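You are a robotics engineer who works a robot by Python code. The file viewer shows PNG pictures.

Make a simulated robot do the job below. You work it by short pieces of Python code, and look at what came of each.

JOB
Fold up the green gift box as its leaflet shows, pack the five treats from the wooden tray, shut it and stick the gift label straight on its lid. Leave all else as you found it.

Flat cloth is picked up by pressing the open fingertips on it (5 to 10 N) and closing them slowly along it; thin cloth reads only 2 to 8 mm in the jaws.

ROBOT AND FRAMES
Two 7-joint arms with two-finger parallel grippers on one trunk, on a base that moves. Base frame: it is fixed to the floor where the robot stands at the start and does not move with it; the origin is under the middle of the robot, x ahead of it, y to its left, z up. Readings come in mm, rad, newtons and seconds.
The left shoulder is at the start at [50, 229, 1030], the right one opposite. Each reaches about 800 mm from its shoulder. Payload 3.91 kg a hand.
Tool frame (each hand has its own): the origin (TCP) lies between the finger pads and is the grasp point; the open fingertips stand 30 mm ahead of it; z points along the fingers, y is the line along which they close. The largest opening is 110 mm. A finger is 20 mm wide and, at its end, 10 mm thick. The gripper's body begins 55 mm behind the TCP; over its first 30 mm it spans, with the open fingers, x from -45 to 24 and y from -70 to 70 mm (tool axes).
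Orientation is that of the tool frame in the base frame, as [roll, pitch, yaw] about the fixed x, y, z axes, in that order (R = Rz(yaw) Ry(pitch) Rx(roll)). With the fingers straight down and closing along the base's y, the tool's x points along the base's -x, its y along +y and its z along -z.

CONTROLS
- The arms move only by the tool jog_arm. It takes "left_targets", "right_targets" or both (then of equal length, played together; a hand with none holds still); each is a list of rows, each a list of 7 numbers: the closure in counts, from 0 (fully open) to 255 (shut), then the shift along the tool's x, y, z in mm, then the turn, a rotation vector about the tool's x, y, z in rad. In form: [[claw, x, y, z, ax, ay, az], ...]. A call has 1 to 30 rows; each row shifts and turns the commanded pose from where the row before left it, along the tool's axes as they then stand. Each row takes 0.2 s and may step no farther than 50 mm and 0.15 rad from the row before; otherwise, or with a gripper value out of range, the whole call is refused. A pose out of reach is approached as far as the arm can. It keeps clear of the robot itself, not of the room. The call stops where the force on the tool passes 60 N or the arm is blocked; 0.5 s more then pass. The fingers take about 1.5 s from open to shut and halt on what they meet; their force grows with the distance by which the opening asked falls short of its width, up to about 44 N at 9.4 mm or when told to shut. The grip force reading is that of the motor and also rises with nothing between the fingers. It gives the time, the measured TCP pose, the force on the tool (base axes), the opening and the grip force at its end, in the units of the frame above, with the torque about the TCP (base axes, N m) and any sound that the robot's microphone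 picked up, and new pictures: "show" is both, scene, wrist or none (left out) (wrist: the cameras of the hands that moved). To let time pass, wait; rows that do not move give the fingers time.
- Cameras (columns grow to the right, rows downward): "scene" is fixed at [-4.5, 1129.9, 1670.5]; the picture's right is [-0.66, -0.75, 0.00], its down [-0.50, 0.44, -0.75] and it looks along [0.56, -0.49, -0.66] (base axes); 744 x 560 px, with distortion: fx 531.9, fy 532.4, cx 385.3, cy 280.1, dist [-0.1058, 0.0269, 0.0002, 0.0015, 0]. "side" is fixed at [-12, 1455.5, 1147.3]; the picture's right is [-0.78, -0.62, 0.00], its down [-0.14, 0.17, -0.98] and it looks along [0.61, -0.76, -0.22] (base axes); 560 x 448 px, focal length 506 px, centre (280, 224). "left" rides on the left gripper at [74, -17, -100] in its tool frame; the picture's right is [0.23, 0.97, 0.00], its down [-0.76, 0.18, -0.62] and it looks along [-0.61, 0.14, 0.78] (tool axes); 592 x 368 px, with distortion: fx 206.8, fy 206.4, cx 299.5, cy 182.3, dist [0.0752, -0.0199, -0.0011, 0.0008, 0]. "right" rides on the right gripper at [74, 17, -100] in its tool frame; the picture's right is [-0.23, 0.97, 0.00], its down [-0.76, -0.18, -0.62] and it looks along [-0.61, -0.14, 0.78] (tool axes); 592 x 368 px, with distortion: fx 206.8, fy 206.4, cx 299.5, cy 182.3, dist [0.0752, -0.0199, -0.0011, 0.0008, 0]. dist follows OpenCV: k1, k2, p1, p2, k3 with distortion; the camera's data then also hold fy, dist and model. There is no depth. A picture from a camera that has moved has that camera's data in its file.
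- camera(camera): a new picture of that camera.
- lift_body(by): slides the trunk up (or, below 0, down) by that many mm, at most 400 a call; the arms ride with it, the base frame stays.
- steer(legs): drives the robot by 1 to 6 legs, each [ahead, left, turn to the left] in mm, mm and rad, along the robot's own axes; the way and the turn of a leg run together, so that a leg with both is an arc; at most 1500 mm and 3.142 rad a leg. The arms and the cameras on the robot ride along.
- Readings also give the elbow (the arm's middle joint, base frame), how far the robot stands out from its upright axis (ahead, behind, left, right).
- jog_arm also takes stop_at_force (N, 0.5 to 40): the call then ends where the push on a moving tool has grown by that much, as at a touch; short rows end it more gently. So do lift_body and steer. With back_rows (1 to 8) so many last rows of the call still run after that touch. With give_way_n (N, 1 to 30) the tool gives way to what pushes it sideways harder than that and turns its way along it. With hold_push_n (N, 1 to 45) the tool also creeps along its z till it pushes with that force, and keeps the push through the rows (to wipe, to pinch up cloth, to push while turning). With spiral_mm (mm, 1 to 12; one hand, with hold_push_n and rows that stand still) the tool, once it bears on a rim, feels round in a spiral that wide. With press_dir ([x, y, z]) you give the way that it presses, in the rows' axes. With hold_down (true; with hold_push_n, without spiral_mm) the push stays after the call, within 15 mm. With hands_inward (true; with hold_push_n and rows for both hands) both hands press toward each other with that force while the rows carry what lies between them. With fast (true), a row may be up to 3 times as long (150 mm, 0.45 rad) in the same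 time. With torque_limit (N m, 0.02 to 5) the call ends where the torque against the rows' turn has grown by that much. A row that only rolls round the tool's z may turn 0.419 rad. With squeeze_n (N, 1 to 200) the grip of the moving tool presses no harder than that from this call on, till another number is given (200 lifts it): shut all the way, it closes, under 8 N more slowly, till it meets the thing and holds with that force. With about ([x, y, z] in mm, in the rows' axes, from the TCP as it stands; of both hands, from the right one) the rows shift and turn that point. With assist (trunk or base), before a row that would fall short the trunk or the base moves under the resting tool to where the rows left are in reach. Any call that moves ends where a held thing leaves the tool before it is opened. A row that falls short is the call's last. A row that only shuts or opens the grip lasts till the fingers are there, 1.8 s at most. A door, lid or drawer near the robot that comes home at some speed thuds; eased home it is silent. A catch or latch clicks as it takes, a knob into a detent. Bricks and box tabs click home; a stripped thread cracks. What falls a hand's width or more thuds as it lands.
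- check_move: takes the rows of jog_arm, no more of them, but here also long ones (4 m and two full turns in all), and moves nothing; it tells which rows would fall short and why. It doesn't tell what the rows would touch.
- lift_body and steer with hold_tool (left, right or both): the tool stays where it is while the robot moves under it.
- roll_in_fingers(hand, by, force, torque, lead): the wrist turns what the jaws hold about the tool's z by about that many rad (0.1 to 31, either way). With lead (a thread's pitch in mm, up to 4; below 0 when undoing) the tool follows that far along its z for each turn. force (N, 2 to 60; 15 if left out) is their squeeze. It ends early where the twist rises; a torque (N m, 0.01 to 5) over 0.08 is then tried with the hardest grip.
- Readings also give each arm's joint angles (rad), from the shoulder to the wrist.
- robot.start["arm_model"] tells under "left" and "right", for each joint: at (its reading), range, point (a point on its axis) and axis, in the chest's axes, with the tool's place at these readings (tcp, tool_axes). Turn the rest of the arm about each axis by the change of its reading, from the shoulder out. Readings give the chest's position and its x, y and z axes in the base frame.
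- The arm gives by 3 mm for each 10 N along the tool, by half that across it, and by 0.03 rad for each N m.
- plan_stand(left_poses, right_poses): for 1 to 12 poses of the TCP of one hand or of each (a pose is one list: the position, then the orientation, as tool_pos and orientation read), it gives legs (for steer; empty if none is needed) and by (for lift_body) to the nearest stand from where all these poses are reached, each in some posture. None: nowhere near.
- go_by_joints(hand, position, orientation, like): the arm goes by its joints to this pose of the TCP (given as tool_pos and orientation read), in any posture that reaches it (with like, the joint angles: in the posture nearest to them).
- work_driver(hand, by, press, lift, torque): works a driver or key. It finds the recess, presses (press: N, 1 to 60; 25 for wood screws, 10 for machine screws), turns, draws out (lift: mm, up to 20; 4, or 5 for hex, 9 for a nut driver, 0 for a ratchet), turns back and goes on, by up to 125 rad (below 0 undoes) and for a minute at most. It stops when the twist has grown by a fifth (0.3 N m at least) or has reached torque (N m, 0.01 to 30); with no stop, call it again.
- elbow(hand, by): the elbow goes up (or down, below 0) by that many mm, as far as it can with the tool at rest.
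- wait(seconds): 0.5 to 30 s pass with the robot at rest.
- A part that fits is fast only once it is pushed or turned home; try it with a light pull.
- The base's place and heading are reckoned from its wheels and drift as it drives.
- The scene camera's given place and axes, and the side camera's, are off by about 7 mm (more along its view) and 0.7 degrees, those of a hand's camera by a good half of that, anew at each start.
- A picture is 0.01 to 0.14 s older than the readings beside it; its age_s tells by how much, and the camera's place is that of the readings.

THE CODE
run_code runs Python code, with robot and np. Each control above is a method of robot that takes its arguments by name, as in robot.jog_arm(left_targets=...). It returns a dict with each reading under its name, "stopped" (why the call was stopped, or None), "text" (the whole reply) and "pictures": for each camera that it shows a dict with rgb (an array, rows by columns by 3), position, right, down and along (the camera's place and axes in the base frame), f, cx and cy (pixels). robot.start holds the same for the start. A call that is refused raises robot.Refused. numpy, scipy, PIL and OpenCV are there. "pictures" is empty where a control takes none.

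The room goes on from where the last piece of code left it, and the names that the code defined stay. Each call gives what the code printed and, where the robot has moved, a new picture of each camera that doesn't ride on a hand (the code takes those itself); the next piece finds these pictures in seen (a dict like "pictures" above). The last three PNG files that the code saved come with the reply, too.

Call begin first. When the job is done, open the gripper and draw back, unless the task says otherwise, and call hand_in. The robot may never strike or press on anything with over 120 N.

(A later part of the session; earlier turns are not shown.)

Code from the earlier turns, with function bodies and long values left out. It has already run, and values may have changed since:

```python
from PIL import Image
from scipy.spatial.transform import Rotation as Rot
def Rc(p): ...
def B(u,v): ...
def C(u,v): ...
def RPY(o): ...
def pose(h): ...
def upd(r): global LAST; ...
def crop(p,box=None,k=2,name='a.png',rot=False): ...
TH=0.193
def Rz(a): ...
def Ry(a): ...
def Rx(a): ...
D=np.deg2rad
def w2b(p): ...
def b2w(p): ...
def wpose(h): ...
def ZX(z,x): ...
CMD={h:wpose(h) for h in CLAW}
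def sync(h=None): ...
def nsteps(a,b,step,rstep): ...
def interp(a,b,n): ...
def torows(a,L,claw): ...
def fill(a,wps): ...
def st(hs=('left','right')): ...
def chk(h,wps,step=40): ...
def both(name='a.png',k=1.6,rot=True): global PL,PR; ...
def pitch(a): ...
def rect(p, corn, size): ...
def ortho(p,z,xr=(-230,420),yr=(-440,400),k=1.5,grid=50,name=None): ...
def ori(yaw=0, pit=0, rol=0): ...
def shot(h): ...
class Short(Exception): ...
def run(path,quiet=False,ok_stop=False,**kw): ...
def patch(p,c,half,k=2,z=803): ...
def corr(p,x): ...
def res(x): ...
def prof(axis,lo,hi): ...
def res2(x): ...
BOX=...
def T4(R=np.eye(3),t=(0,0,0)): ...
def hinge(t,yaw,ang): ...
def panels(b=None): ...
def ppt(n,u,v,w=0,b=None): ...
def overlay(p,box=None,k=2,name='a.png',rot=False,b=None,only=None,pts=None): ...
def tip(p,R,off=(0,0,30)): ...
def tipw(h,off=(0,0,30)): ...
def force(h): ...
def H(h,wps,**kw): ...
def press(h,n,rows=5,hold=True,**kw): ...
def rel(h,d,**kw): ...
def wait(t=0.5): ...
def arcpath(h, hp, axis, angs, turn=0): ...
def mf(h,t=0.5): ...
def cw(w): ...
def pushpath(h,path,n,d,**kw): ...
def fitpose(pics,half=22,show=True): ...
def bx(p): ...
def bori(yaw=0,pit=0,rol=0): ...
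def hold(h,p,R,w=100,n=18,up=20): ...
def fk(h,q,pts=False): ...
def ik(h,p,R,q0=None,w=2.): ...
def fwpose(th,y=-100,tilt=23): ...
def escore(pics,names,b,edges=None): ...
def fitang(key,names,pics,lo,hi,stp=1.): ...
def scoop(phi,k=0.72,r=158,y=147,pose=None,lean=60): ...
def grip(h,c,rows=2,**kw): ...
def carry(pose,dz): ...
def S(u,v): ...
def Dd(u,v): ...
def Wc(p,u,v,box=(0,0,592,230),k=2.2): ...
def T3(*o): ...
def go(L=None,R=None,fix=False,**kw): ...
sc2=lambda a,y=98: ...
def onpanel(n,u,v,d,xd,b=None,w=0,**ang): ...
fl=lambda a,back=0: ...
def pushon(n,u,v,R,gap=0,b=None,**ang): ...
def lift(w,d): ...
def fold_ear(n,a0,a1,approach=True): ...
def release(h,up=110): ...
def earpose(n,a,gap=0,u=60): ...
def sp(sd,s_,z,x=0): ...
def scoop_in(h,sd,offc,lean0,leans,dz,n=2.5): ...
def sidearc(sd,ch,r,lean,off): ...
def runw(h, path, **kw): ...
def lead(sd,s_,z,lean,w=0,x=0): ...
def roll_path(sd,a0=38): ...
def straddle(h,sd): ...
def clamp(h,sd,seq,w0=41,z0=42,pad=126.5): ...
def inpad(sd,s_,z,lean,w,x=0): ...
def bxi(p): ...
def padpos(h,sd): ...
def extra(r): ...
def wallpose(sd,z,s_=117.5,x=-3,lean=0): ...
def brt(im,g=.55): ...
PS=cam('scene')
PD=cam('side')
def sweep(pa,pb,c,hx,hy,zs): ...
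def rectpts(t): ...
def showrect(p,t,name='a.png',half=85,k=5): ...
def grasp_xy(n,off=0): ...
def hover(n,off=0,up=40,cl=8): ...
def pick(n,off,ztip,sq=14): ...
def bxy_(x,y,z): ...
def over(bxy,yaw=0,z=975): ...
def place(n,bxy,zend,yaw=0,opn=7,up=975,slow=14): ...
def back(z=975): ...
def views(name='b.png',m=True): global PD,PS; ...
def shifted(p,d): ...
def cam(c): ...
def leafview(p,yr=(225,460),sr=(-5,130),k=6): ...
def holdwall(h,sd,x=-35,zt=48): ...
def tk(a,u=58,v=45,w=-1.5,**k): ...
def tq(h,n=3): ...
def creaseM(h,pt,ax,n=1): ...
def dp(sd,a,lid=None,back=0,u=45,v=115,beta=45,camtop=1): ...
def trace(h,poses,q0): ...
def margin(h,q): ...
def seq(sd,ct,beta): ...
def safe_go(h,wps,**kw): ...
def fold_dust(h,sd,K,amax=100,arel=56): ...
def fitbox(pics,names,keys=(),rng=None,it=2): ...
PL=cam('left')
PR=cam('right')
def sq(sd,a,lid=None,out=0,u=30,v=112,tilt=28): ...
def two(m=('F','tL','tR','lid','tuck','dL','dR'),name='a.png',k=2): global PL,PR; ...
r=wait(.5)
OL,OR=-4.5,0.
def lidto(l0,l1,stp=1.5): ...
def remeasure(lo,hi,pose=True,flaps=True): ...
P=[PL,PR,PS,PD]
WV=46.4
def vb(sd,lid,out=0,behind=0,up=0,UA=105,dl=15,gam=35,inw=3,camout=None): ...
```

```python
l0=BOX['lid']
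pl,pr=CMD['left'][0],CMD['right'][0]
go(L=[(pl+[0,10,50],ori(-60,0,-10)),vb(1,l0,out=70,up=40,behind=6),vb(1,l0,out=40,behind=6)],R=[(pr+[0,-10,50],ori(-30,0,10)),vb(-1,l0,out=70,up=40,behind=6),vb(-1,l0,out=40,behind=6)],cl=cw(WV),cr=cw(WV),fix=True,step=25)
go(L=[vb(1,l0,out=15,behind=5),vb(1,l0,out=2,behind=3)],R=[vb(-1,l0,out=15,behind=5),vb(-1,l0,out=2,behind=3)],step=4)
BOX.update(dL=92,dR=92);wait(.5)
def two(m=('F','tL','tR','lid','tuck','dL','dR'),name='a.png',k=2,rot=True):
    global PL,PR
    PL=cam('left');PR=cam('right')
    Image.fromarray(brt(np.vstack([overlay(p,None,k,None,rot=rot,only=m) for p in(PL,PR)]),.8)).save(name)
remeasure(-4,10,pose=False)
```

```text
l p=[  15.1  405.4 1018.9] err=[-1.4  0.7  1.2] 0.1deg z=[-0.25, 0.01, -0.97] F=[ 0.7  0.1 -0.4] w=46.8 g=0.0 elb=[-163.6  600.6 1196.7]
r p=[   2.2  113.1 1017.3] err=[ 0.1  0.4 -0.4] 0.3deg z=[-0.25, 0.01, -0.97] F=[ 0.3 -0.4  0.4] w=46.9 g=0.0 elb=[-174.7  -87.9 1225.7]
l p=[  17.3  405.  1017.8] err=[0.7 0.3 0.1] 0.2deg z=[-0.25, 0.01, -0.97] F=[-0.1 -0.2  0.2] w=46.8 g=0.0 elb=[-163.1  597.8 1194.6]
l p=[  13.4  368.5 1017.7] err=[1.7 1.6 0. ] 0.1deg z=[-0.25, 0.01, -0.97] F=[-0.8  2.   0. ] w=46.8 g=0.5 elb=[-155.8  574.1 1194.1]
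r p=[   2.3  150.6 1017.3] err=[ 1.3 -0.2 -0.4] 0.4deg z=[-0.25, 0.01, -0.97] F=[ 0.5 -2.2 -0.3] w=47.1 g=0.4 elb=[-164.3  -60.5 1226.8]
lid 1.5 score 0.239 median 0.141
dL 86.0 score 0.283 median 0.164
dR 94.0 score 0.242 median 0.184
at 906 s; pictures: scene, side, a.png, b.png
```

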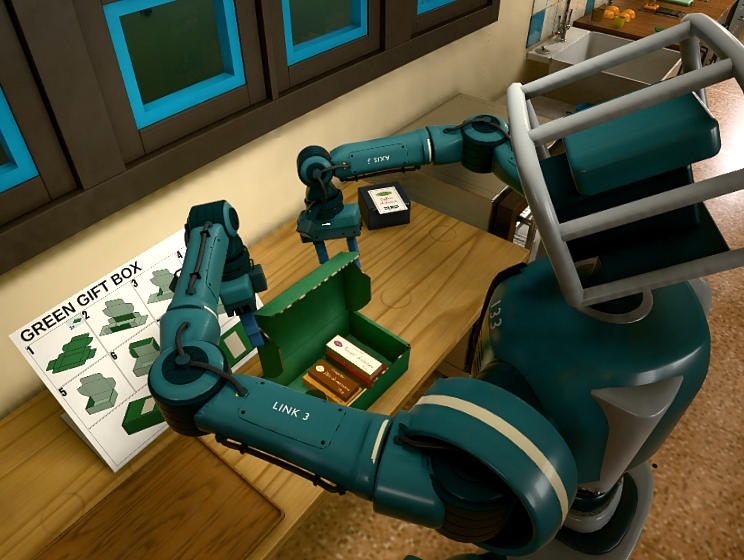

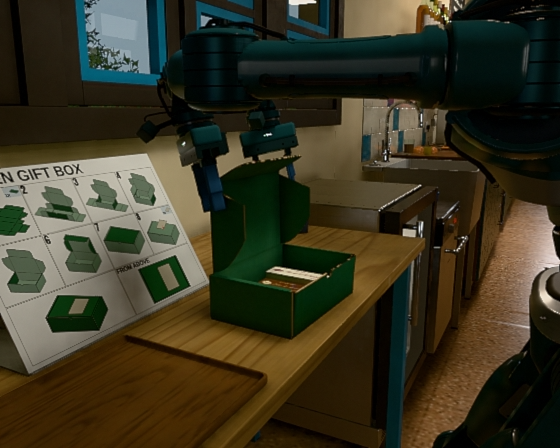

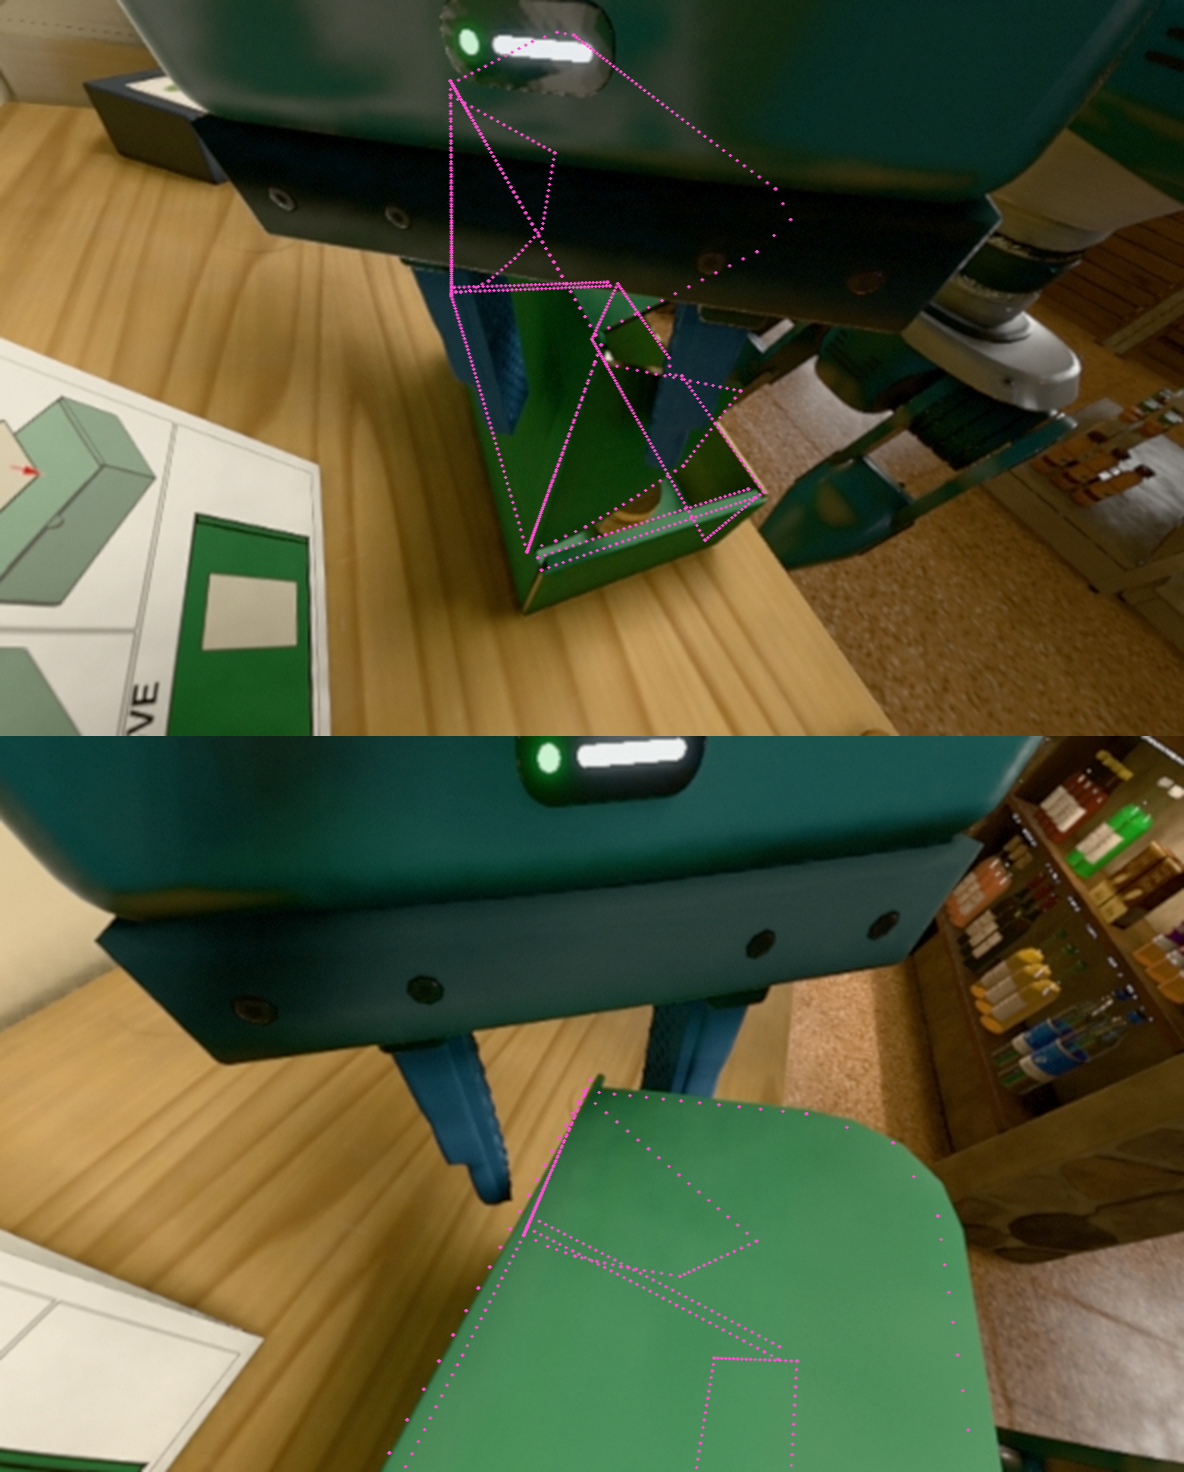

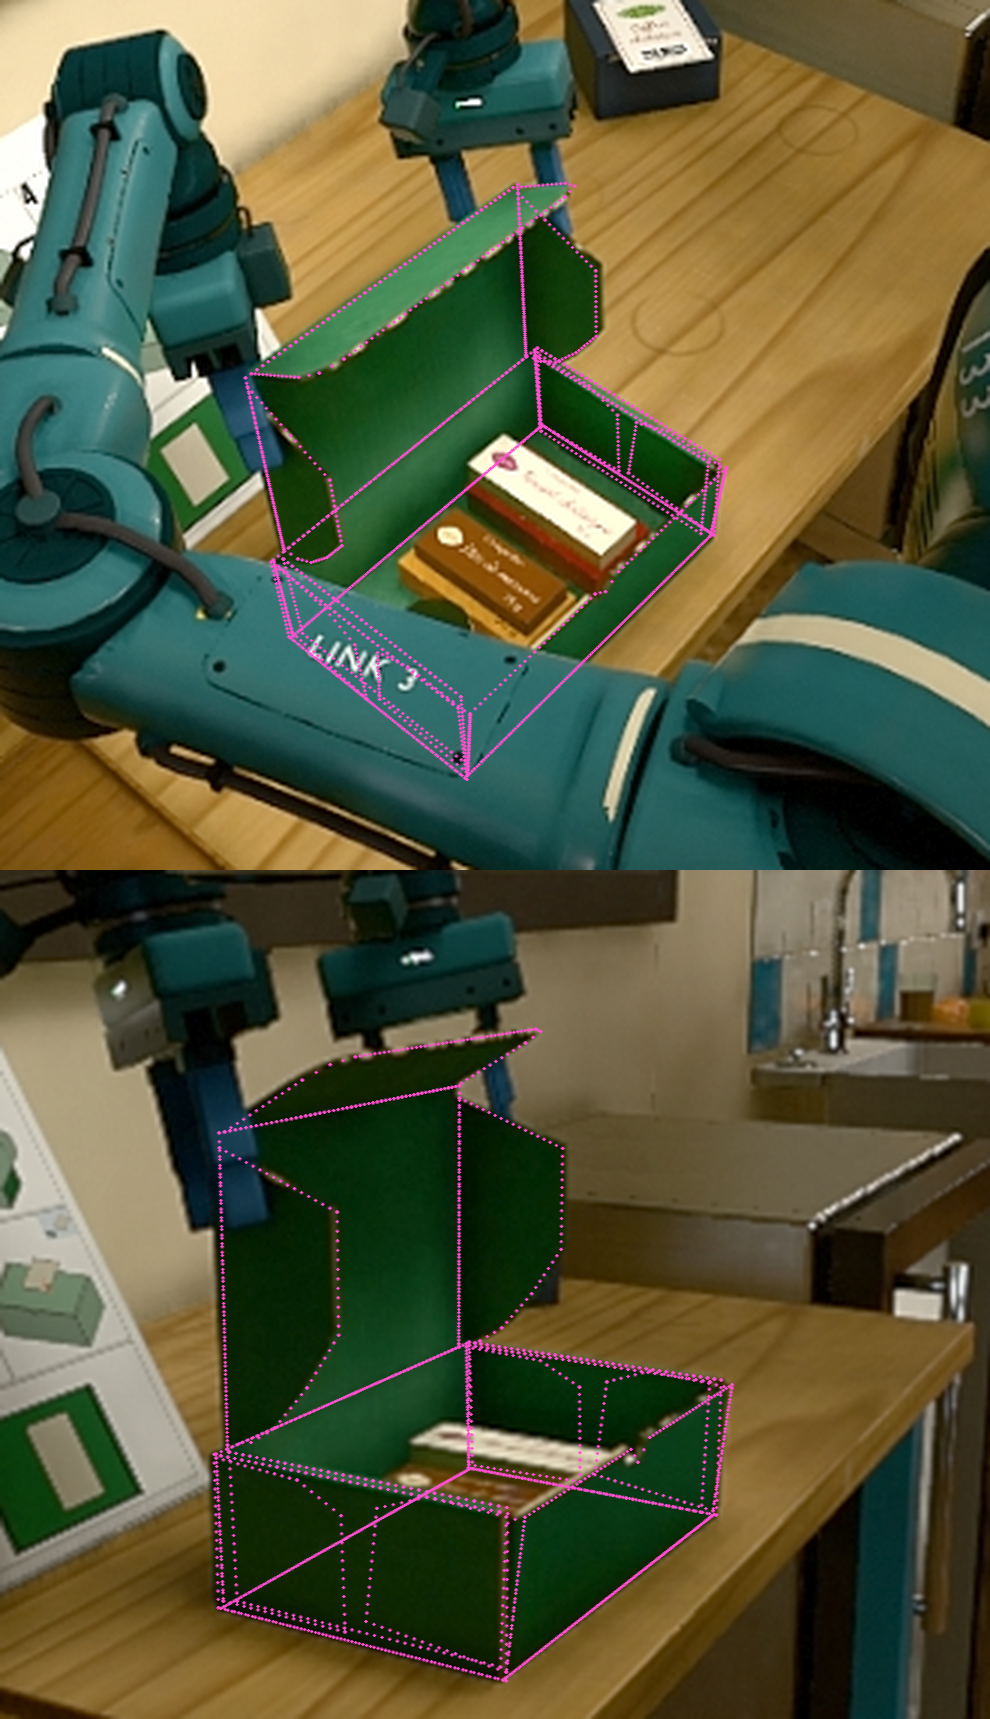

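```python
OL,OR=-2.2,0.3
go(L=[vb(1,l0,out=OL,behind=1)],R=[vb(-1,l0,out=OR,behind=1)],step=2,quiet=True)
def vlid(a,b,stp=1.5):
    Ls=np.linspace(a,b,int(abs(b-a)/stp)+1)[1:]
    run({'left':[vb(1,l,out=OL) for l in Ls],'right':[vb(-1,l,out=OR) for l in Ls]},stop_at_force=9)
vlid(l0,18);vlid(18,36)
BOX.update(dL=92,dR=92)
PB0=list(BOX['pose']);remeasure(25,42,pose=False)
```

```text
l p=[ -25.6  365.5 1011.9] err=[3.6 0.8 0.5] 0.1deg z=[0.02, -0.0, -1.0] F=[0.2 2.9 0.6] w=47.1 g=0.5 elb=[-176.   630.9 1200.7]
r p=[ -39.6  154.7 1011.6] err=[0.  0.2 0.2] 0.3deg z=[0.03, -0.0, -1.0] F=[ 0.8 -3.1  1. ] w=46.8 g=0.2 elb=[-182.9 -109.6 1244.5]
l p=[-64.9 366.9 993.1] err=[2.9 0.3 0.7] 0.4deg z=[0.33, -0.02, -0.94] F=[0.7 2.1 0.8] w=46.4 g=0.8 elb=[-195.5  666.  1187.5]
r p=[-77.9 155.  993.5] err=[ 0.2 -1.4  1.1] 0.1deg z=[0.33, -0.02, -0.94] F=[ 0.6 -2.6  2.4] w=46.9 g=1.4 elb=[-195.6 -130.5 1251.2]
lid 31.0 score 0.207 median 0.144
dL 89.0 score 0.176 median 0.144
dR 87.0 score 0.186 median 0.173
at 912 s; pictures: scene, side, a.png, b.png
```

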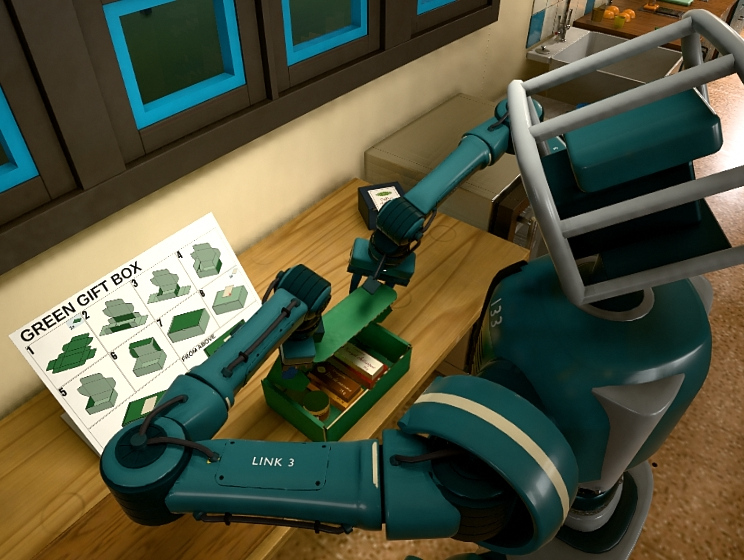

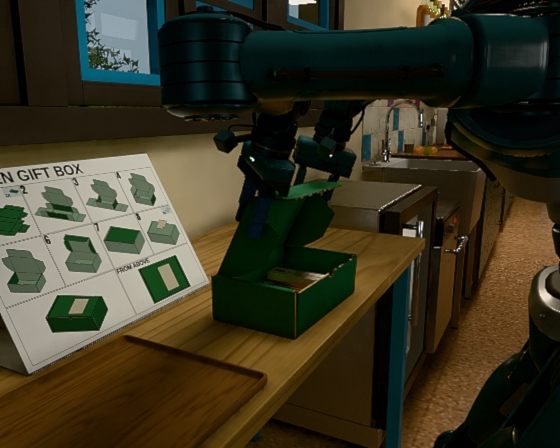

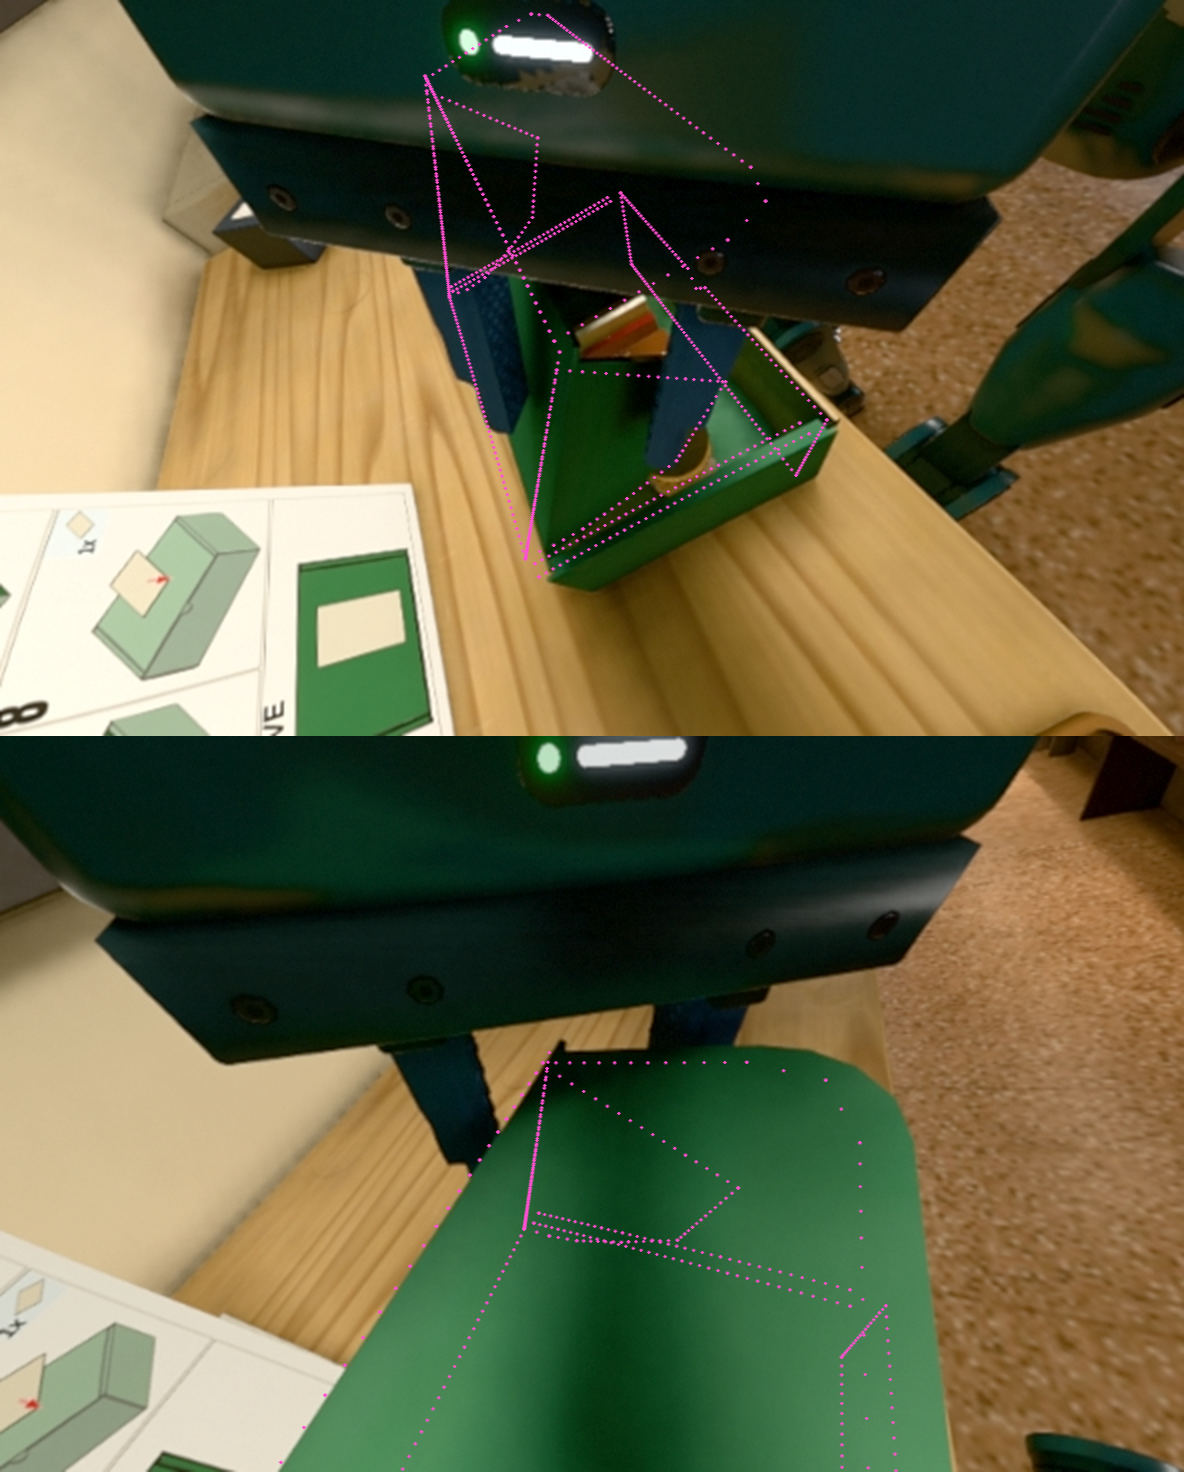

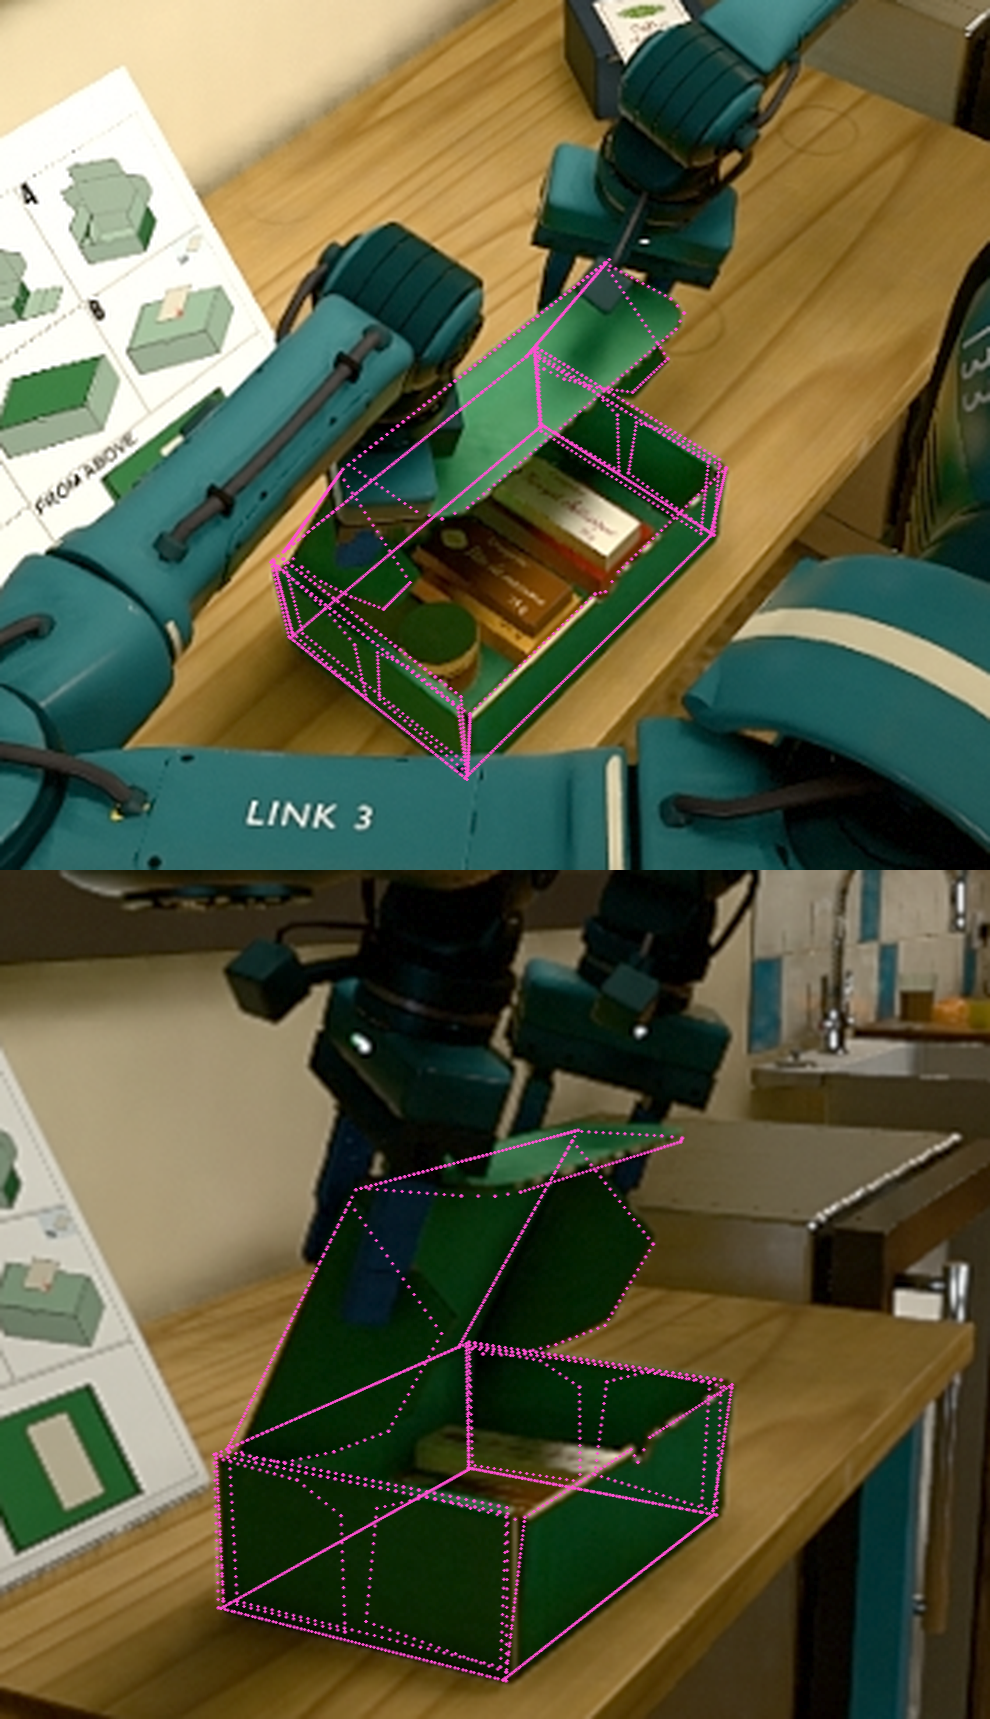

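```python
P=[PL,PS,PD]
fitbox(P,['F','sL','tL','tR'],rng=((6,1),(4,1),(2,.5)),it=2)
fitang('lid',['lid','tuck'],P,24,40,.5)
for k in('dL','dR'): fitang(k,[k],P,80,105)
a=overlay(PD,(200,170,370,340),6,None,only=[]);b=overlay(PD,(200,170,370,340),6,None,only=['dL','dR','tL','tR','lid','tuck','F'])
Image.fromarray(brt(np.hstack([a,b]),.5)).save('a.png')
a=overlay(PL,(160,60,350,260),5,None,only=[],rot=True);b=overlay(PL,(160,60,350,260),5,None,only=['dL','tL','lid'],rot=True)
Image.fromarray(brt(np.hstack([a,b]),.5)).save('b.png')
```

```text
[-79.1, 266.6, -3.0] () 0.353
lid 29.5 score 0.274 median 0.195
dL 94.0 score 0.254 median 0.212
dR 86.0 score 0.244 median 0.23
at 912 s; pictures: b.png
```

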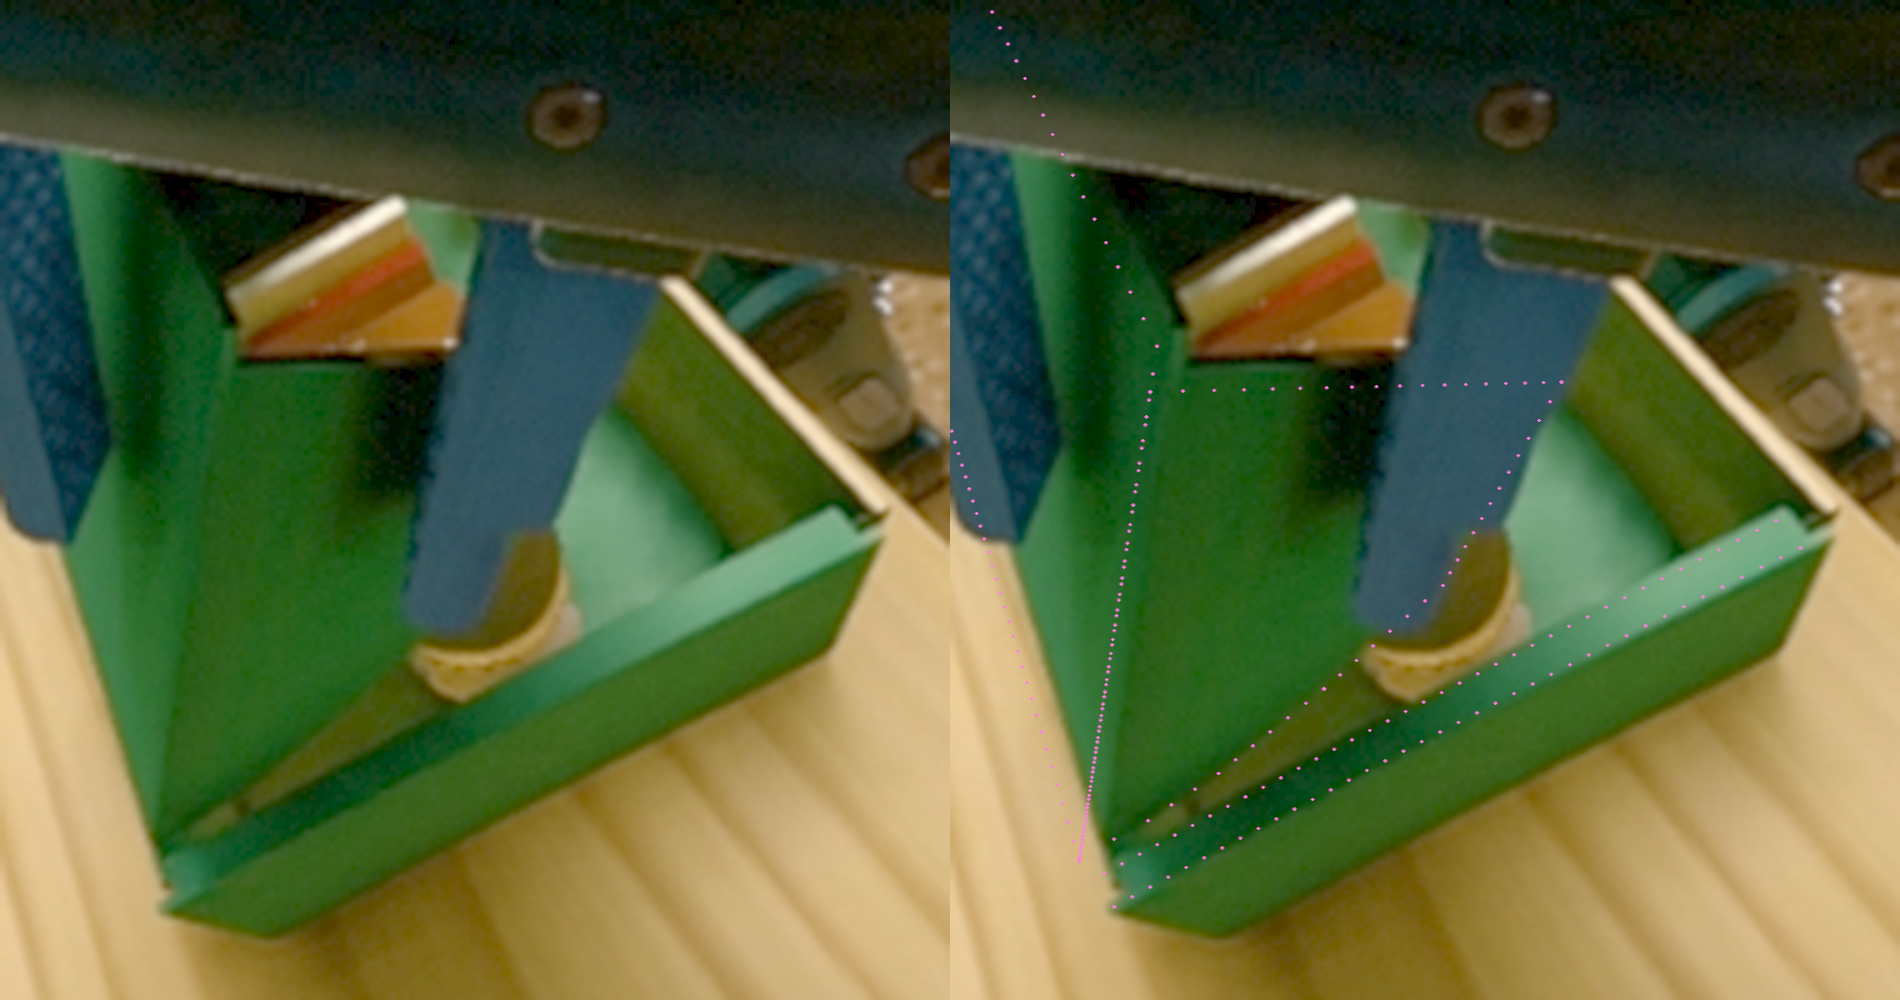

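```python
PB1=list(BOX['pose']);BOX['pose']=[-78,265,-2.9];BOX['Bk']=91.5
fitang('lid',['lid','tuck'],P,20,40,.5)
for k in('dL','dR'): fitang(k,[k],P,80,105)
a=overlay(PD,(270,180,370,290),8,None,only=[]);b=overlay(PD,(270,180,370,290),8,None,only=['dR','tR','lid'])
c=overlay(PS,(330,270,430,370),8,None,only=[]);d=overlay(PS,(330,270,430,370),8,None,only=['dR','tR','lid'])
Image.fromarray(brt(np.vstack([np.hstack([a,b]),np.hstack([c,d])]),.5)).save('a.png')
```

```text
lid 25.5 score 0.276 median 0.175
dL 93.0 score 0.28 median 0.206
dR 89.0 score 0.249 median 0.232
at 912 s; pictures: a.png
```

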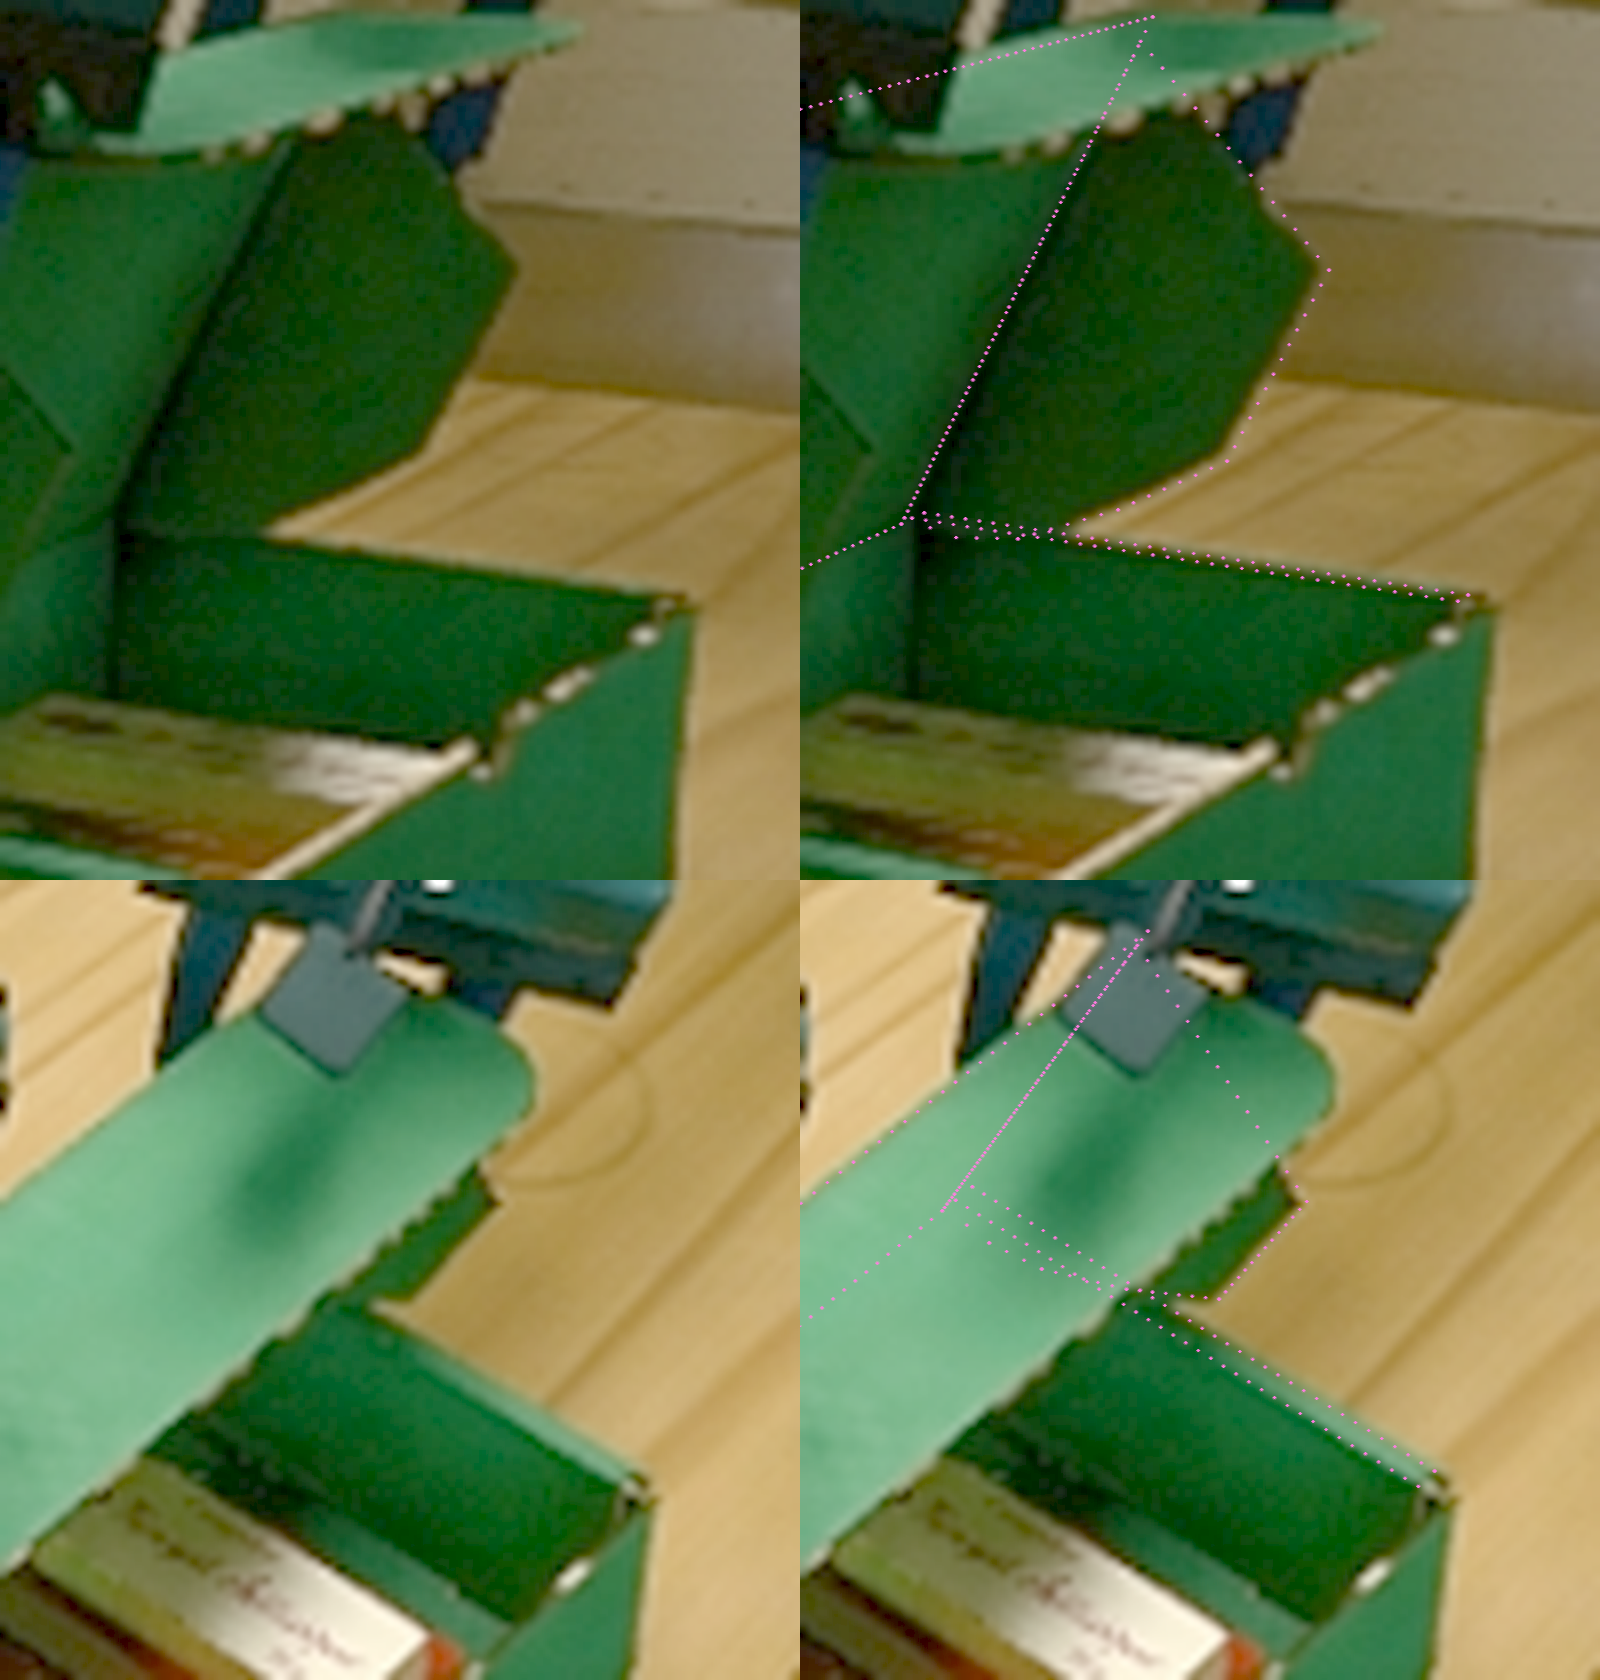

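```python
OL,OR=-3.7,-0.7
for h,sd,o in(('left',1,OL),('right',-1,OR)): print(vb(sd,28,out=o)[0]-CMD[h][0])
go(R=[lift(CMD['right'],[0,3,0])],step=1.5)
go(L=[vb(1,30,out=OL)],R=[vb(-1,30,out=OR)],step=2)
vlid(30,38);vlid(38,46)
BOX['lid']=44;PL=cam('left');views();P=[PL,PS,PD]
fitbox(P,['F','sL','tL','tR'],rng=((5,1),(3,1),(2,.5)),it=1) if False else None
fitang('lid',['lid','tuck'],P,35,52,.5);views()
overlay(PL,None,2,'a.png',rot=True,only=['dL','tL','lid','F'])
```

```text
[1.9 0.4 6.5]
[1.8 2.9 6.5]
r p=[-78.3 158.3 992.4] err=[-0.2 -1.1  0. ] 0.2deg z=[0.33, -0.01, -0.94] F=[ 1.4 -1.8  2. ] w=46.4 g=1.5 elb=[-193.6 -124.1 1249.1]
l p=[-70.3 366.5 996. ] err=[-0.4 -0.7 -0.4] 0.4deg z=[0.29, -0.01, -0.96] F=[1.5 1.  0.8] w=46.8 g=1.1 elb=[-199.2  665.  1190.5]
r p=[-79.1 160.2 996.2] err=[ 1.4  0.7 -0.2] 0.3deg z=[0.28, -0.01, -0.96] F=[ 1.  -1.7  0.1] w=46.4 g=0.6 elb=[-193.6 -124.1 1249.1]
l p=[-85.6 367.6 985.3] err=[-0.3 -0.4  0.3] 0.6deg z=[0.42, -0.01, -0.91] F=[0.9 3.  1.5] w=46.8 g=0.6 elb=[-201.   668.1 1179.7]
r p=[-95.2 159.4 986.1] err=[ 0.6 -0.9  1.1] 0.4deg z=[0.41, -0.02, -0.91] F=[-1.8 -2.2  1.2] w=46.3 g=1.2 elb=[-192.8 -121.  1245.3]
l p=[-99.3 367.3 971.4] err=[-0.3 -1.4 -0.2] 0.7deg z=[0.55, -0.02, -0.84] F=[1.1 3.6 3.6] w=46.8 g=1.3 elb=[-206.4  669.3 1170.2]
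r p=[-108.   161.2  972. ] err=[1.5 0.2 0.4] 0.1deg z=[0.54, -0.03, -0.84] F=[ 0.7 -1.4  0.1] w=46.3 g=0.8 elb=[-187.8 -112.8 1237.6]
lid 42.0 score 0.212 median 0.179
at 918 s; pictures: scene, side, b.png, a.png
```

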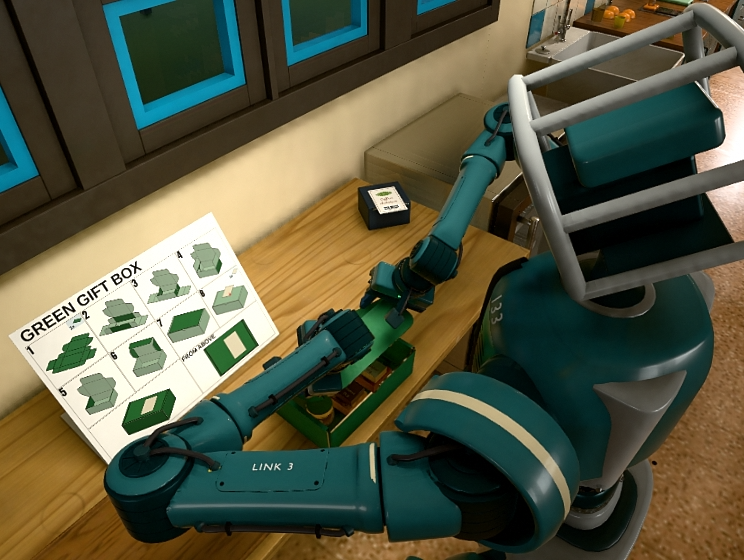

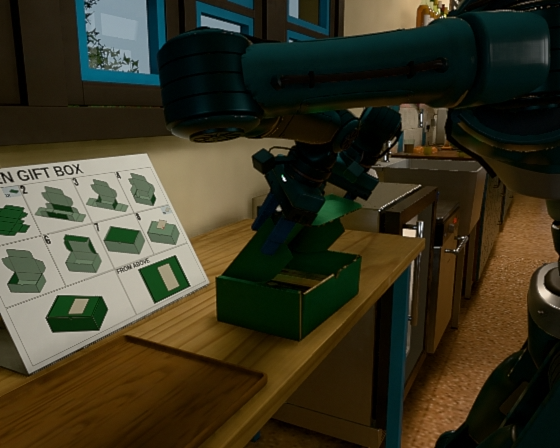

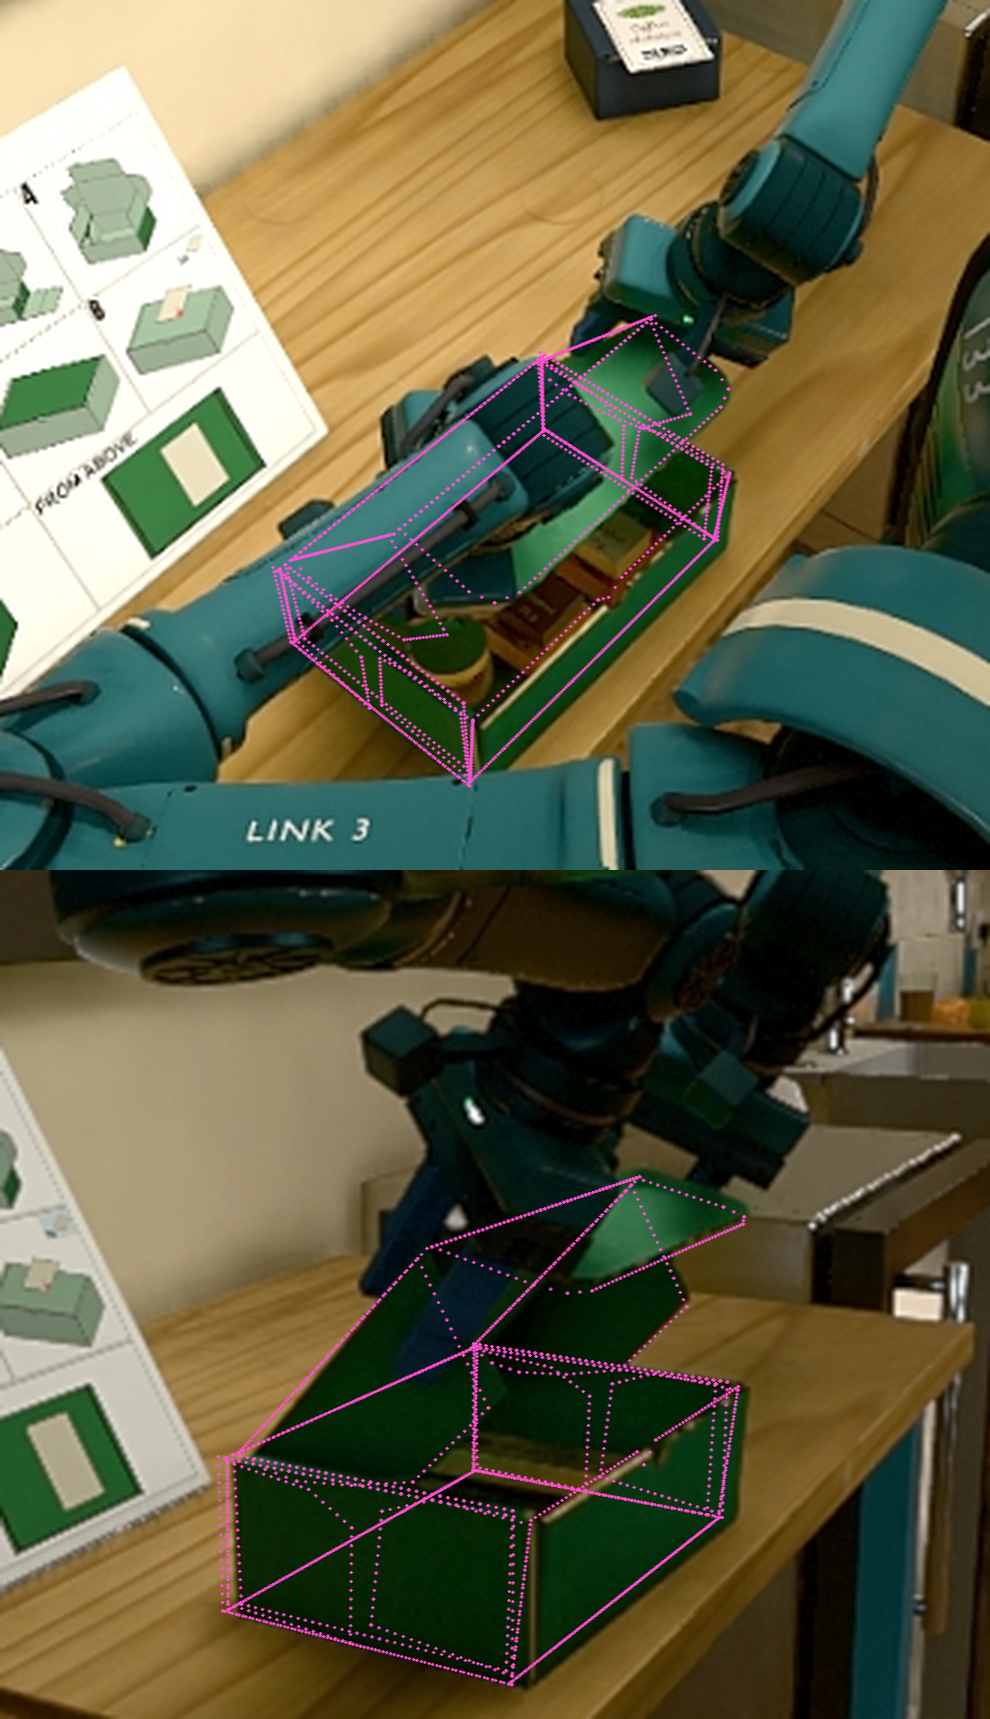

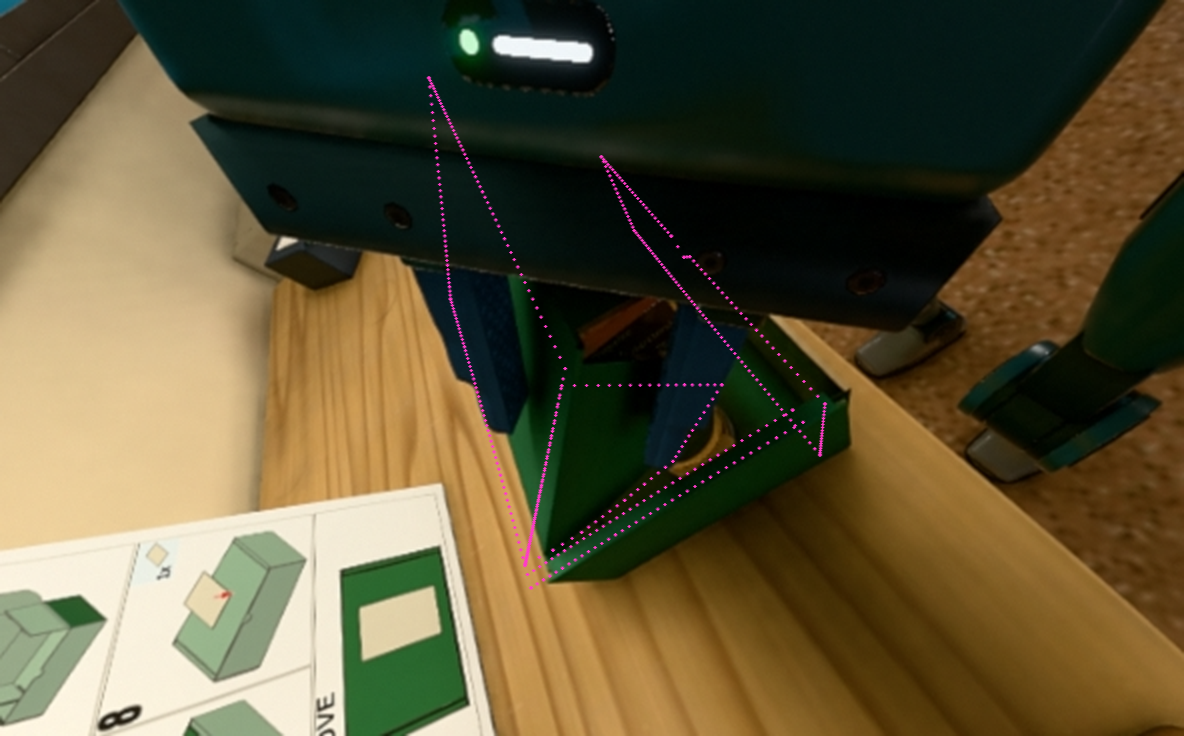

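```python
BOX['pose']=[-87,264,-3]
fitbox(P,['F','sL','tL','tR'],rng=((6,1),(3,1),(2,.5)),it=2)
fitang('lid',['lid','tuck'],P,30,52,.5)
def about_hinge(pose,ang,dx=0):
    T=panels()['lid'][0];o=T[:3,3]+[dx,0,0];Q=Rot.from_rotvec(-D(ang)*T[:3,1]).as_matrix()
    return (o+Q@(pose[0]-o),Q@pose[1])
def swing(da,hs=('left','right'),dx=0,**kw):
    A=np.linspace(0,da,int(abs(da)/1.5)+2)[1:]
    r=run({h:[about_hinge(CMD[h],a,dx) for a in A] for h in hs},stop_at_force=9,**kw);BOX['lid']+=da;return r
l1=BOX['lid']
swing(55.5-l1,dx=6)
PL=cam('left');views();P=[PL,PS,PD]
fitbox(P,['F','sL','tL','tR'],rng=((6,1),(3,1),(2,.5)),it=1)
fitang('lid',['lid','tuck'],P,45,62,.5);views()
overlay(PL,None,2,'a.png',rot=True,only=['dL','tL','lid','F'])
```

```text
[-87.8, 267.0, -3.2] () 0.312
lid 40.0 score 0.245 median 0.174
l p=[-119.6  369.3  941.1] err=[ 0.2 -0.6 -0.6] 0.6deg z=[0.75, -0.04, -0.66] F=[0.1 0.7 1.6] w=47.1 g=1.6 elb=[-207.   666.9 1127.9]
r p=[-129.2  161.   942. ] err=[ 1.1 -1.1 -0. ] 0.2deg z=[0.74, -0.04, -0.67] F=[ 0.3 -1.9  2.2] w=46.1 g=1.0 elb=[-169.9  -82.7 1200.6]
[-90.4, 266.5, -2.9] () 0.306
lid 56.0 score 0.239 median 0.183
at 920 s; pictures: scene, side, b.png, a.png
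```

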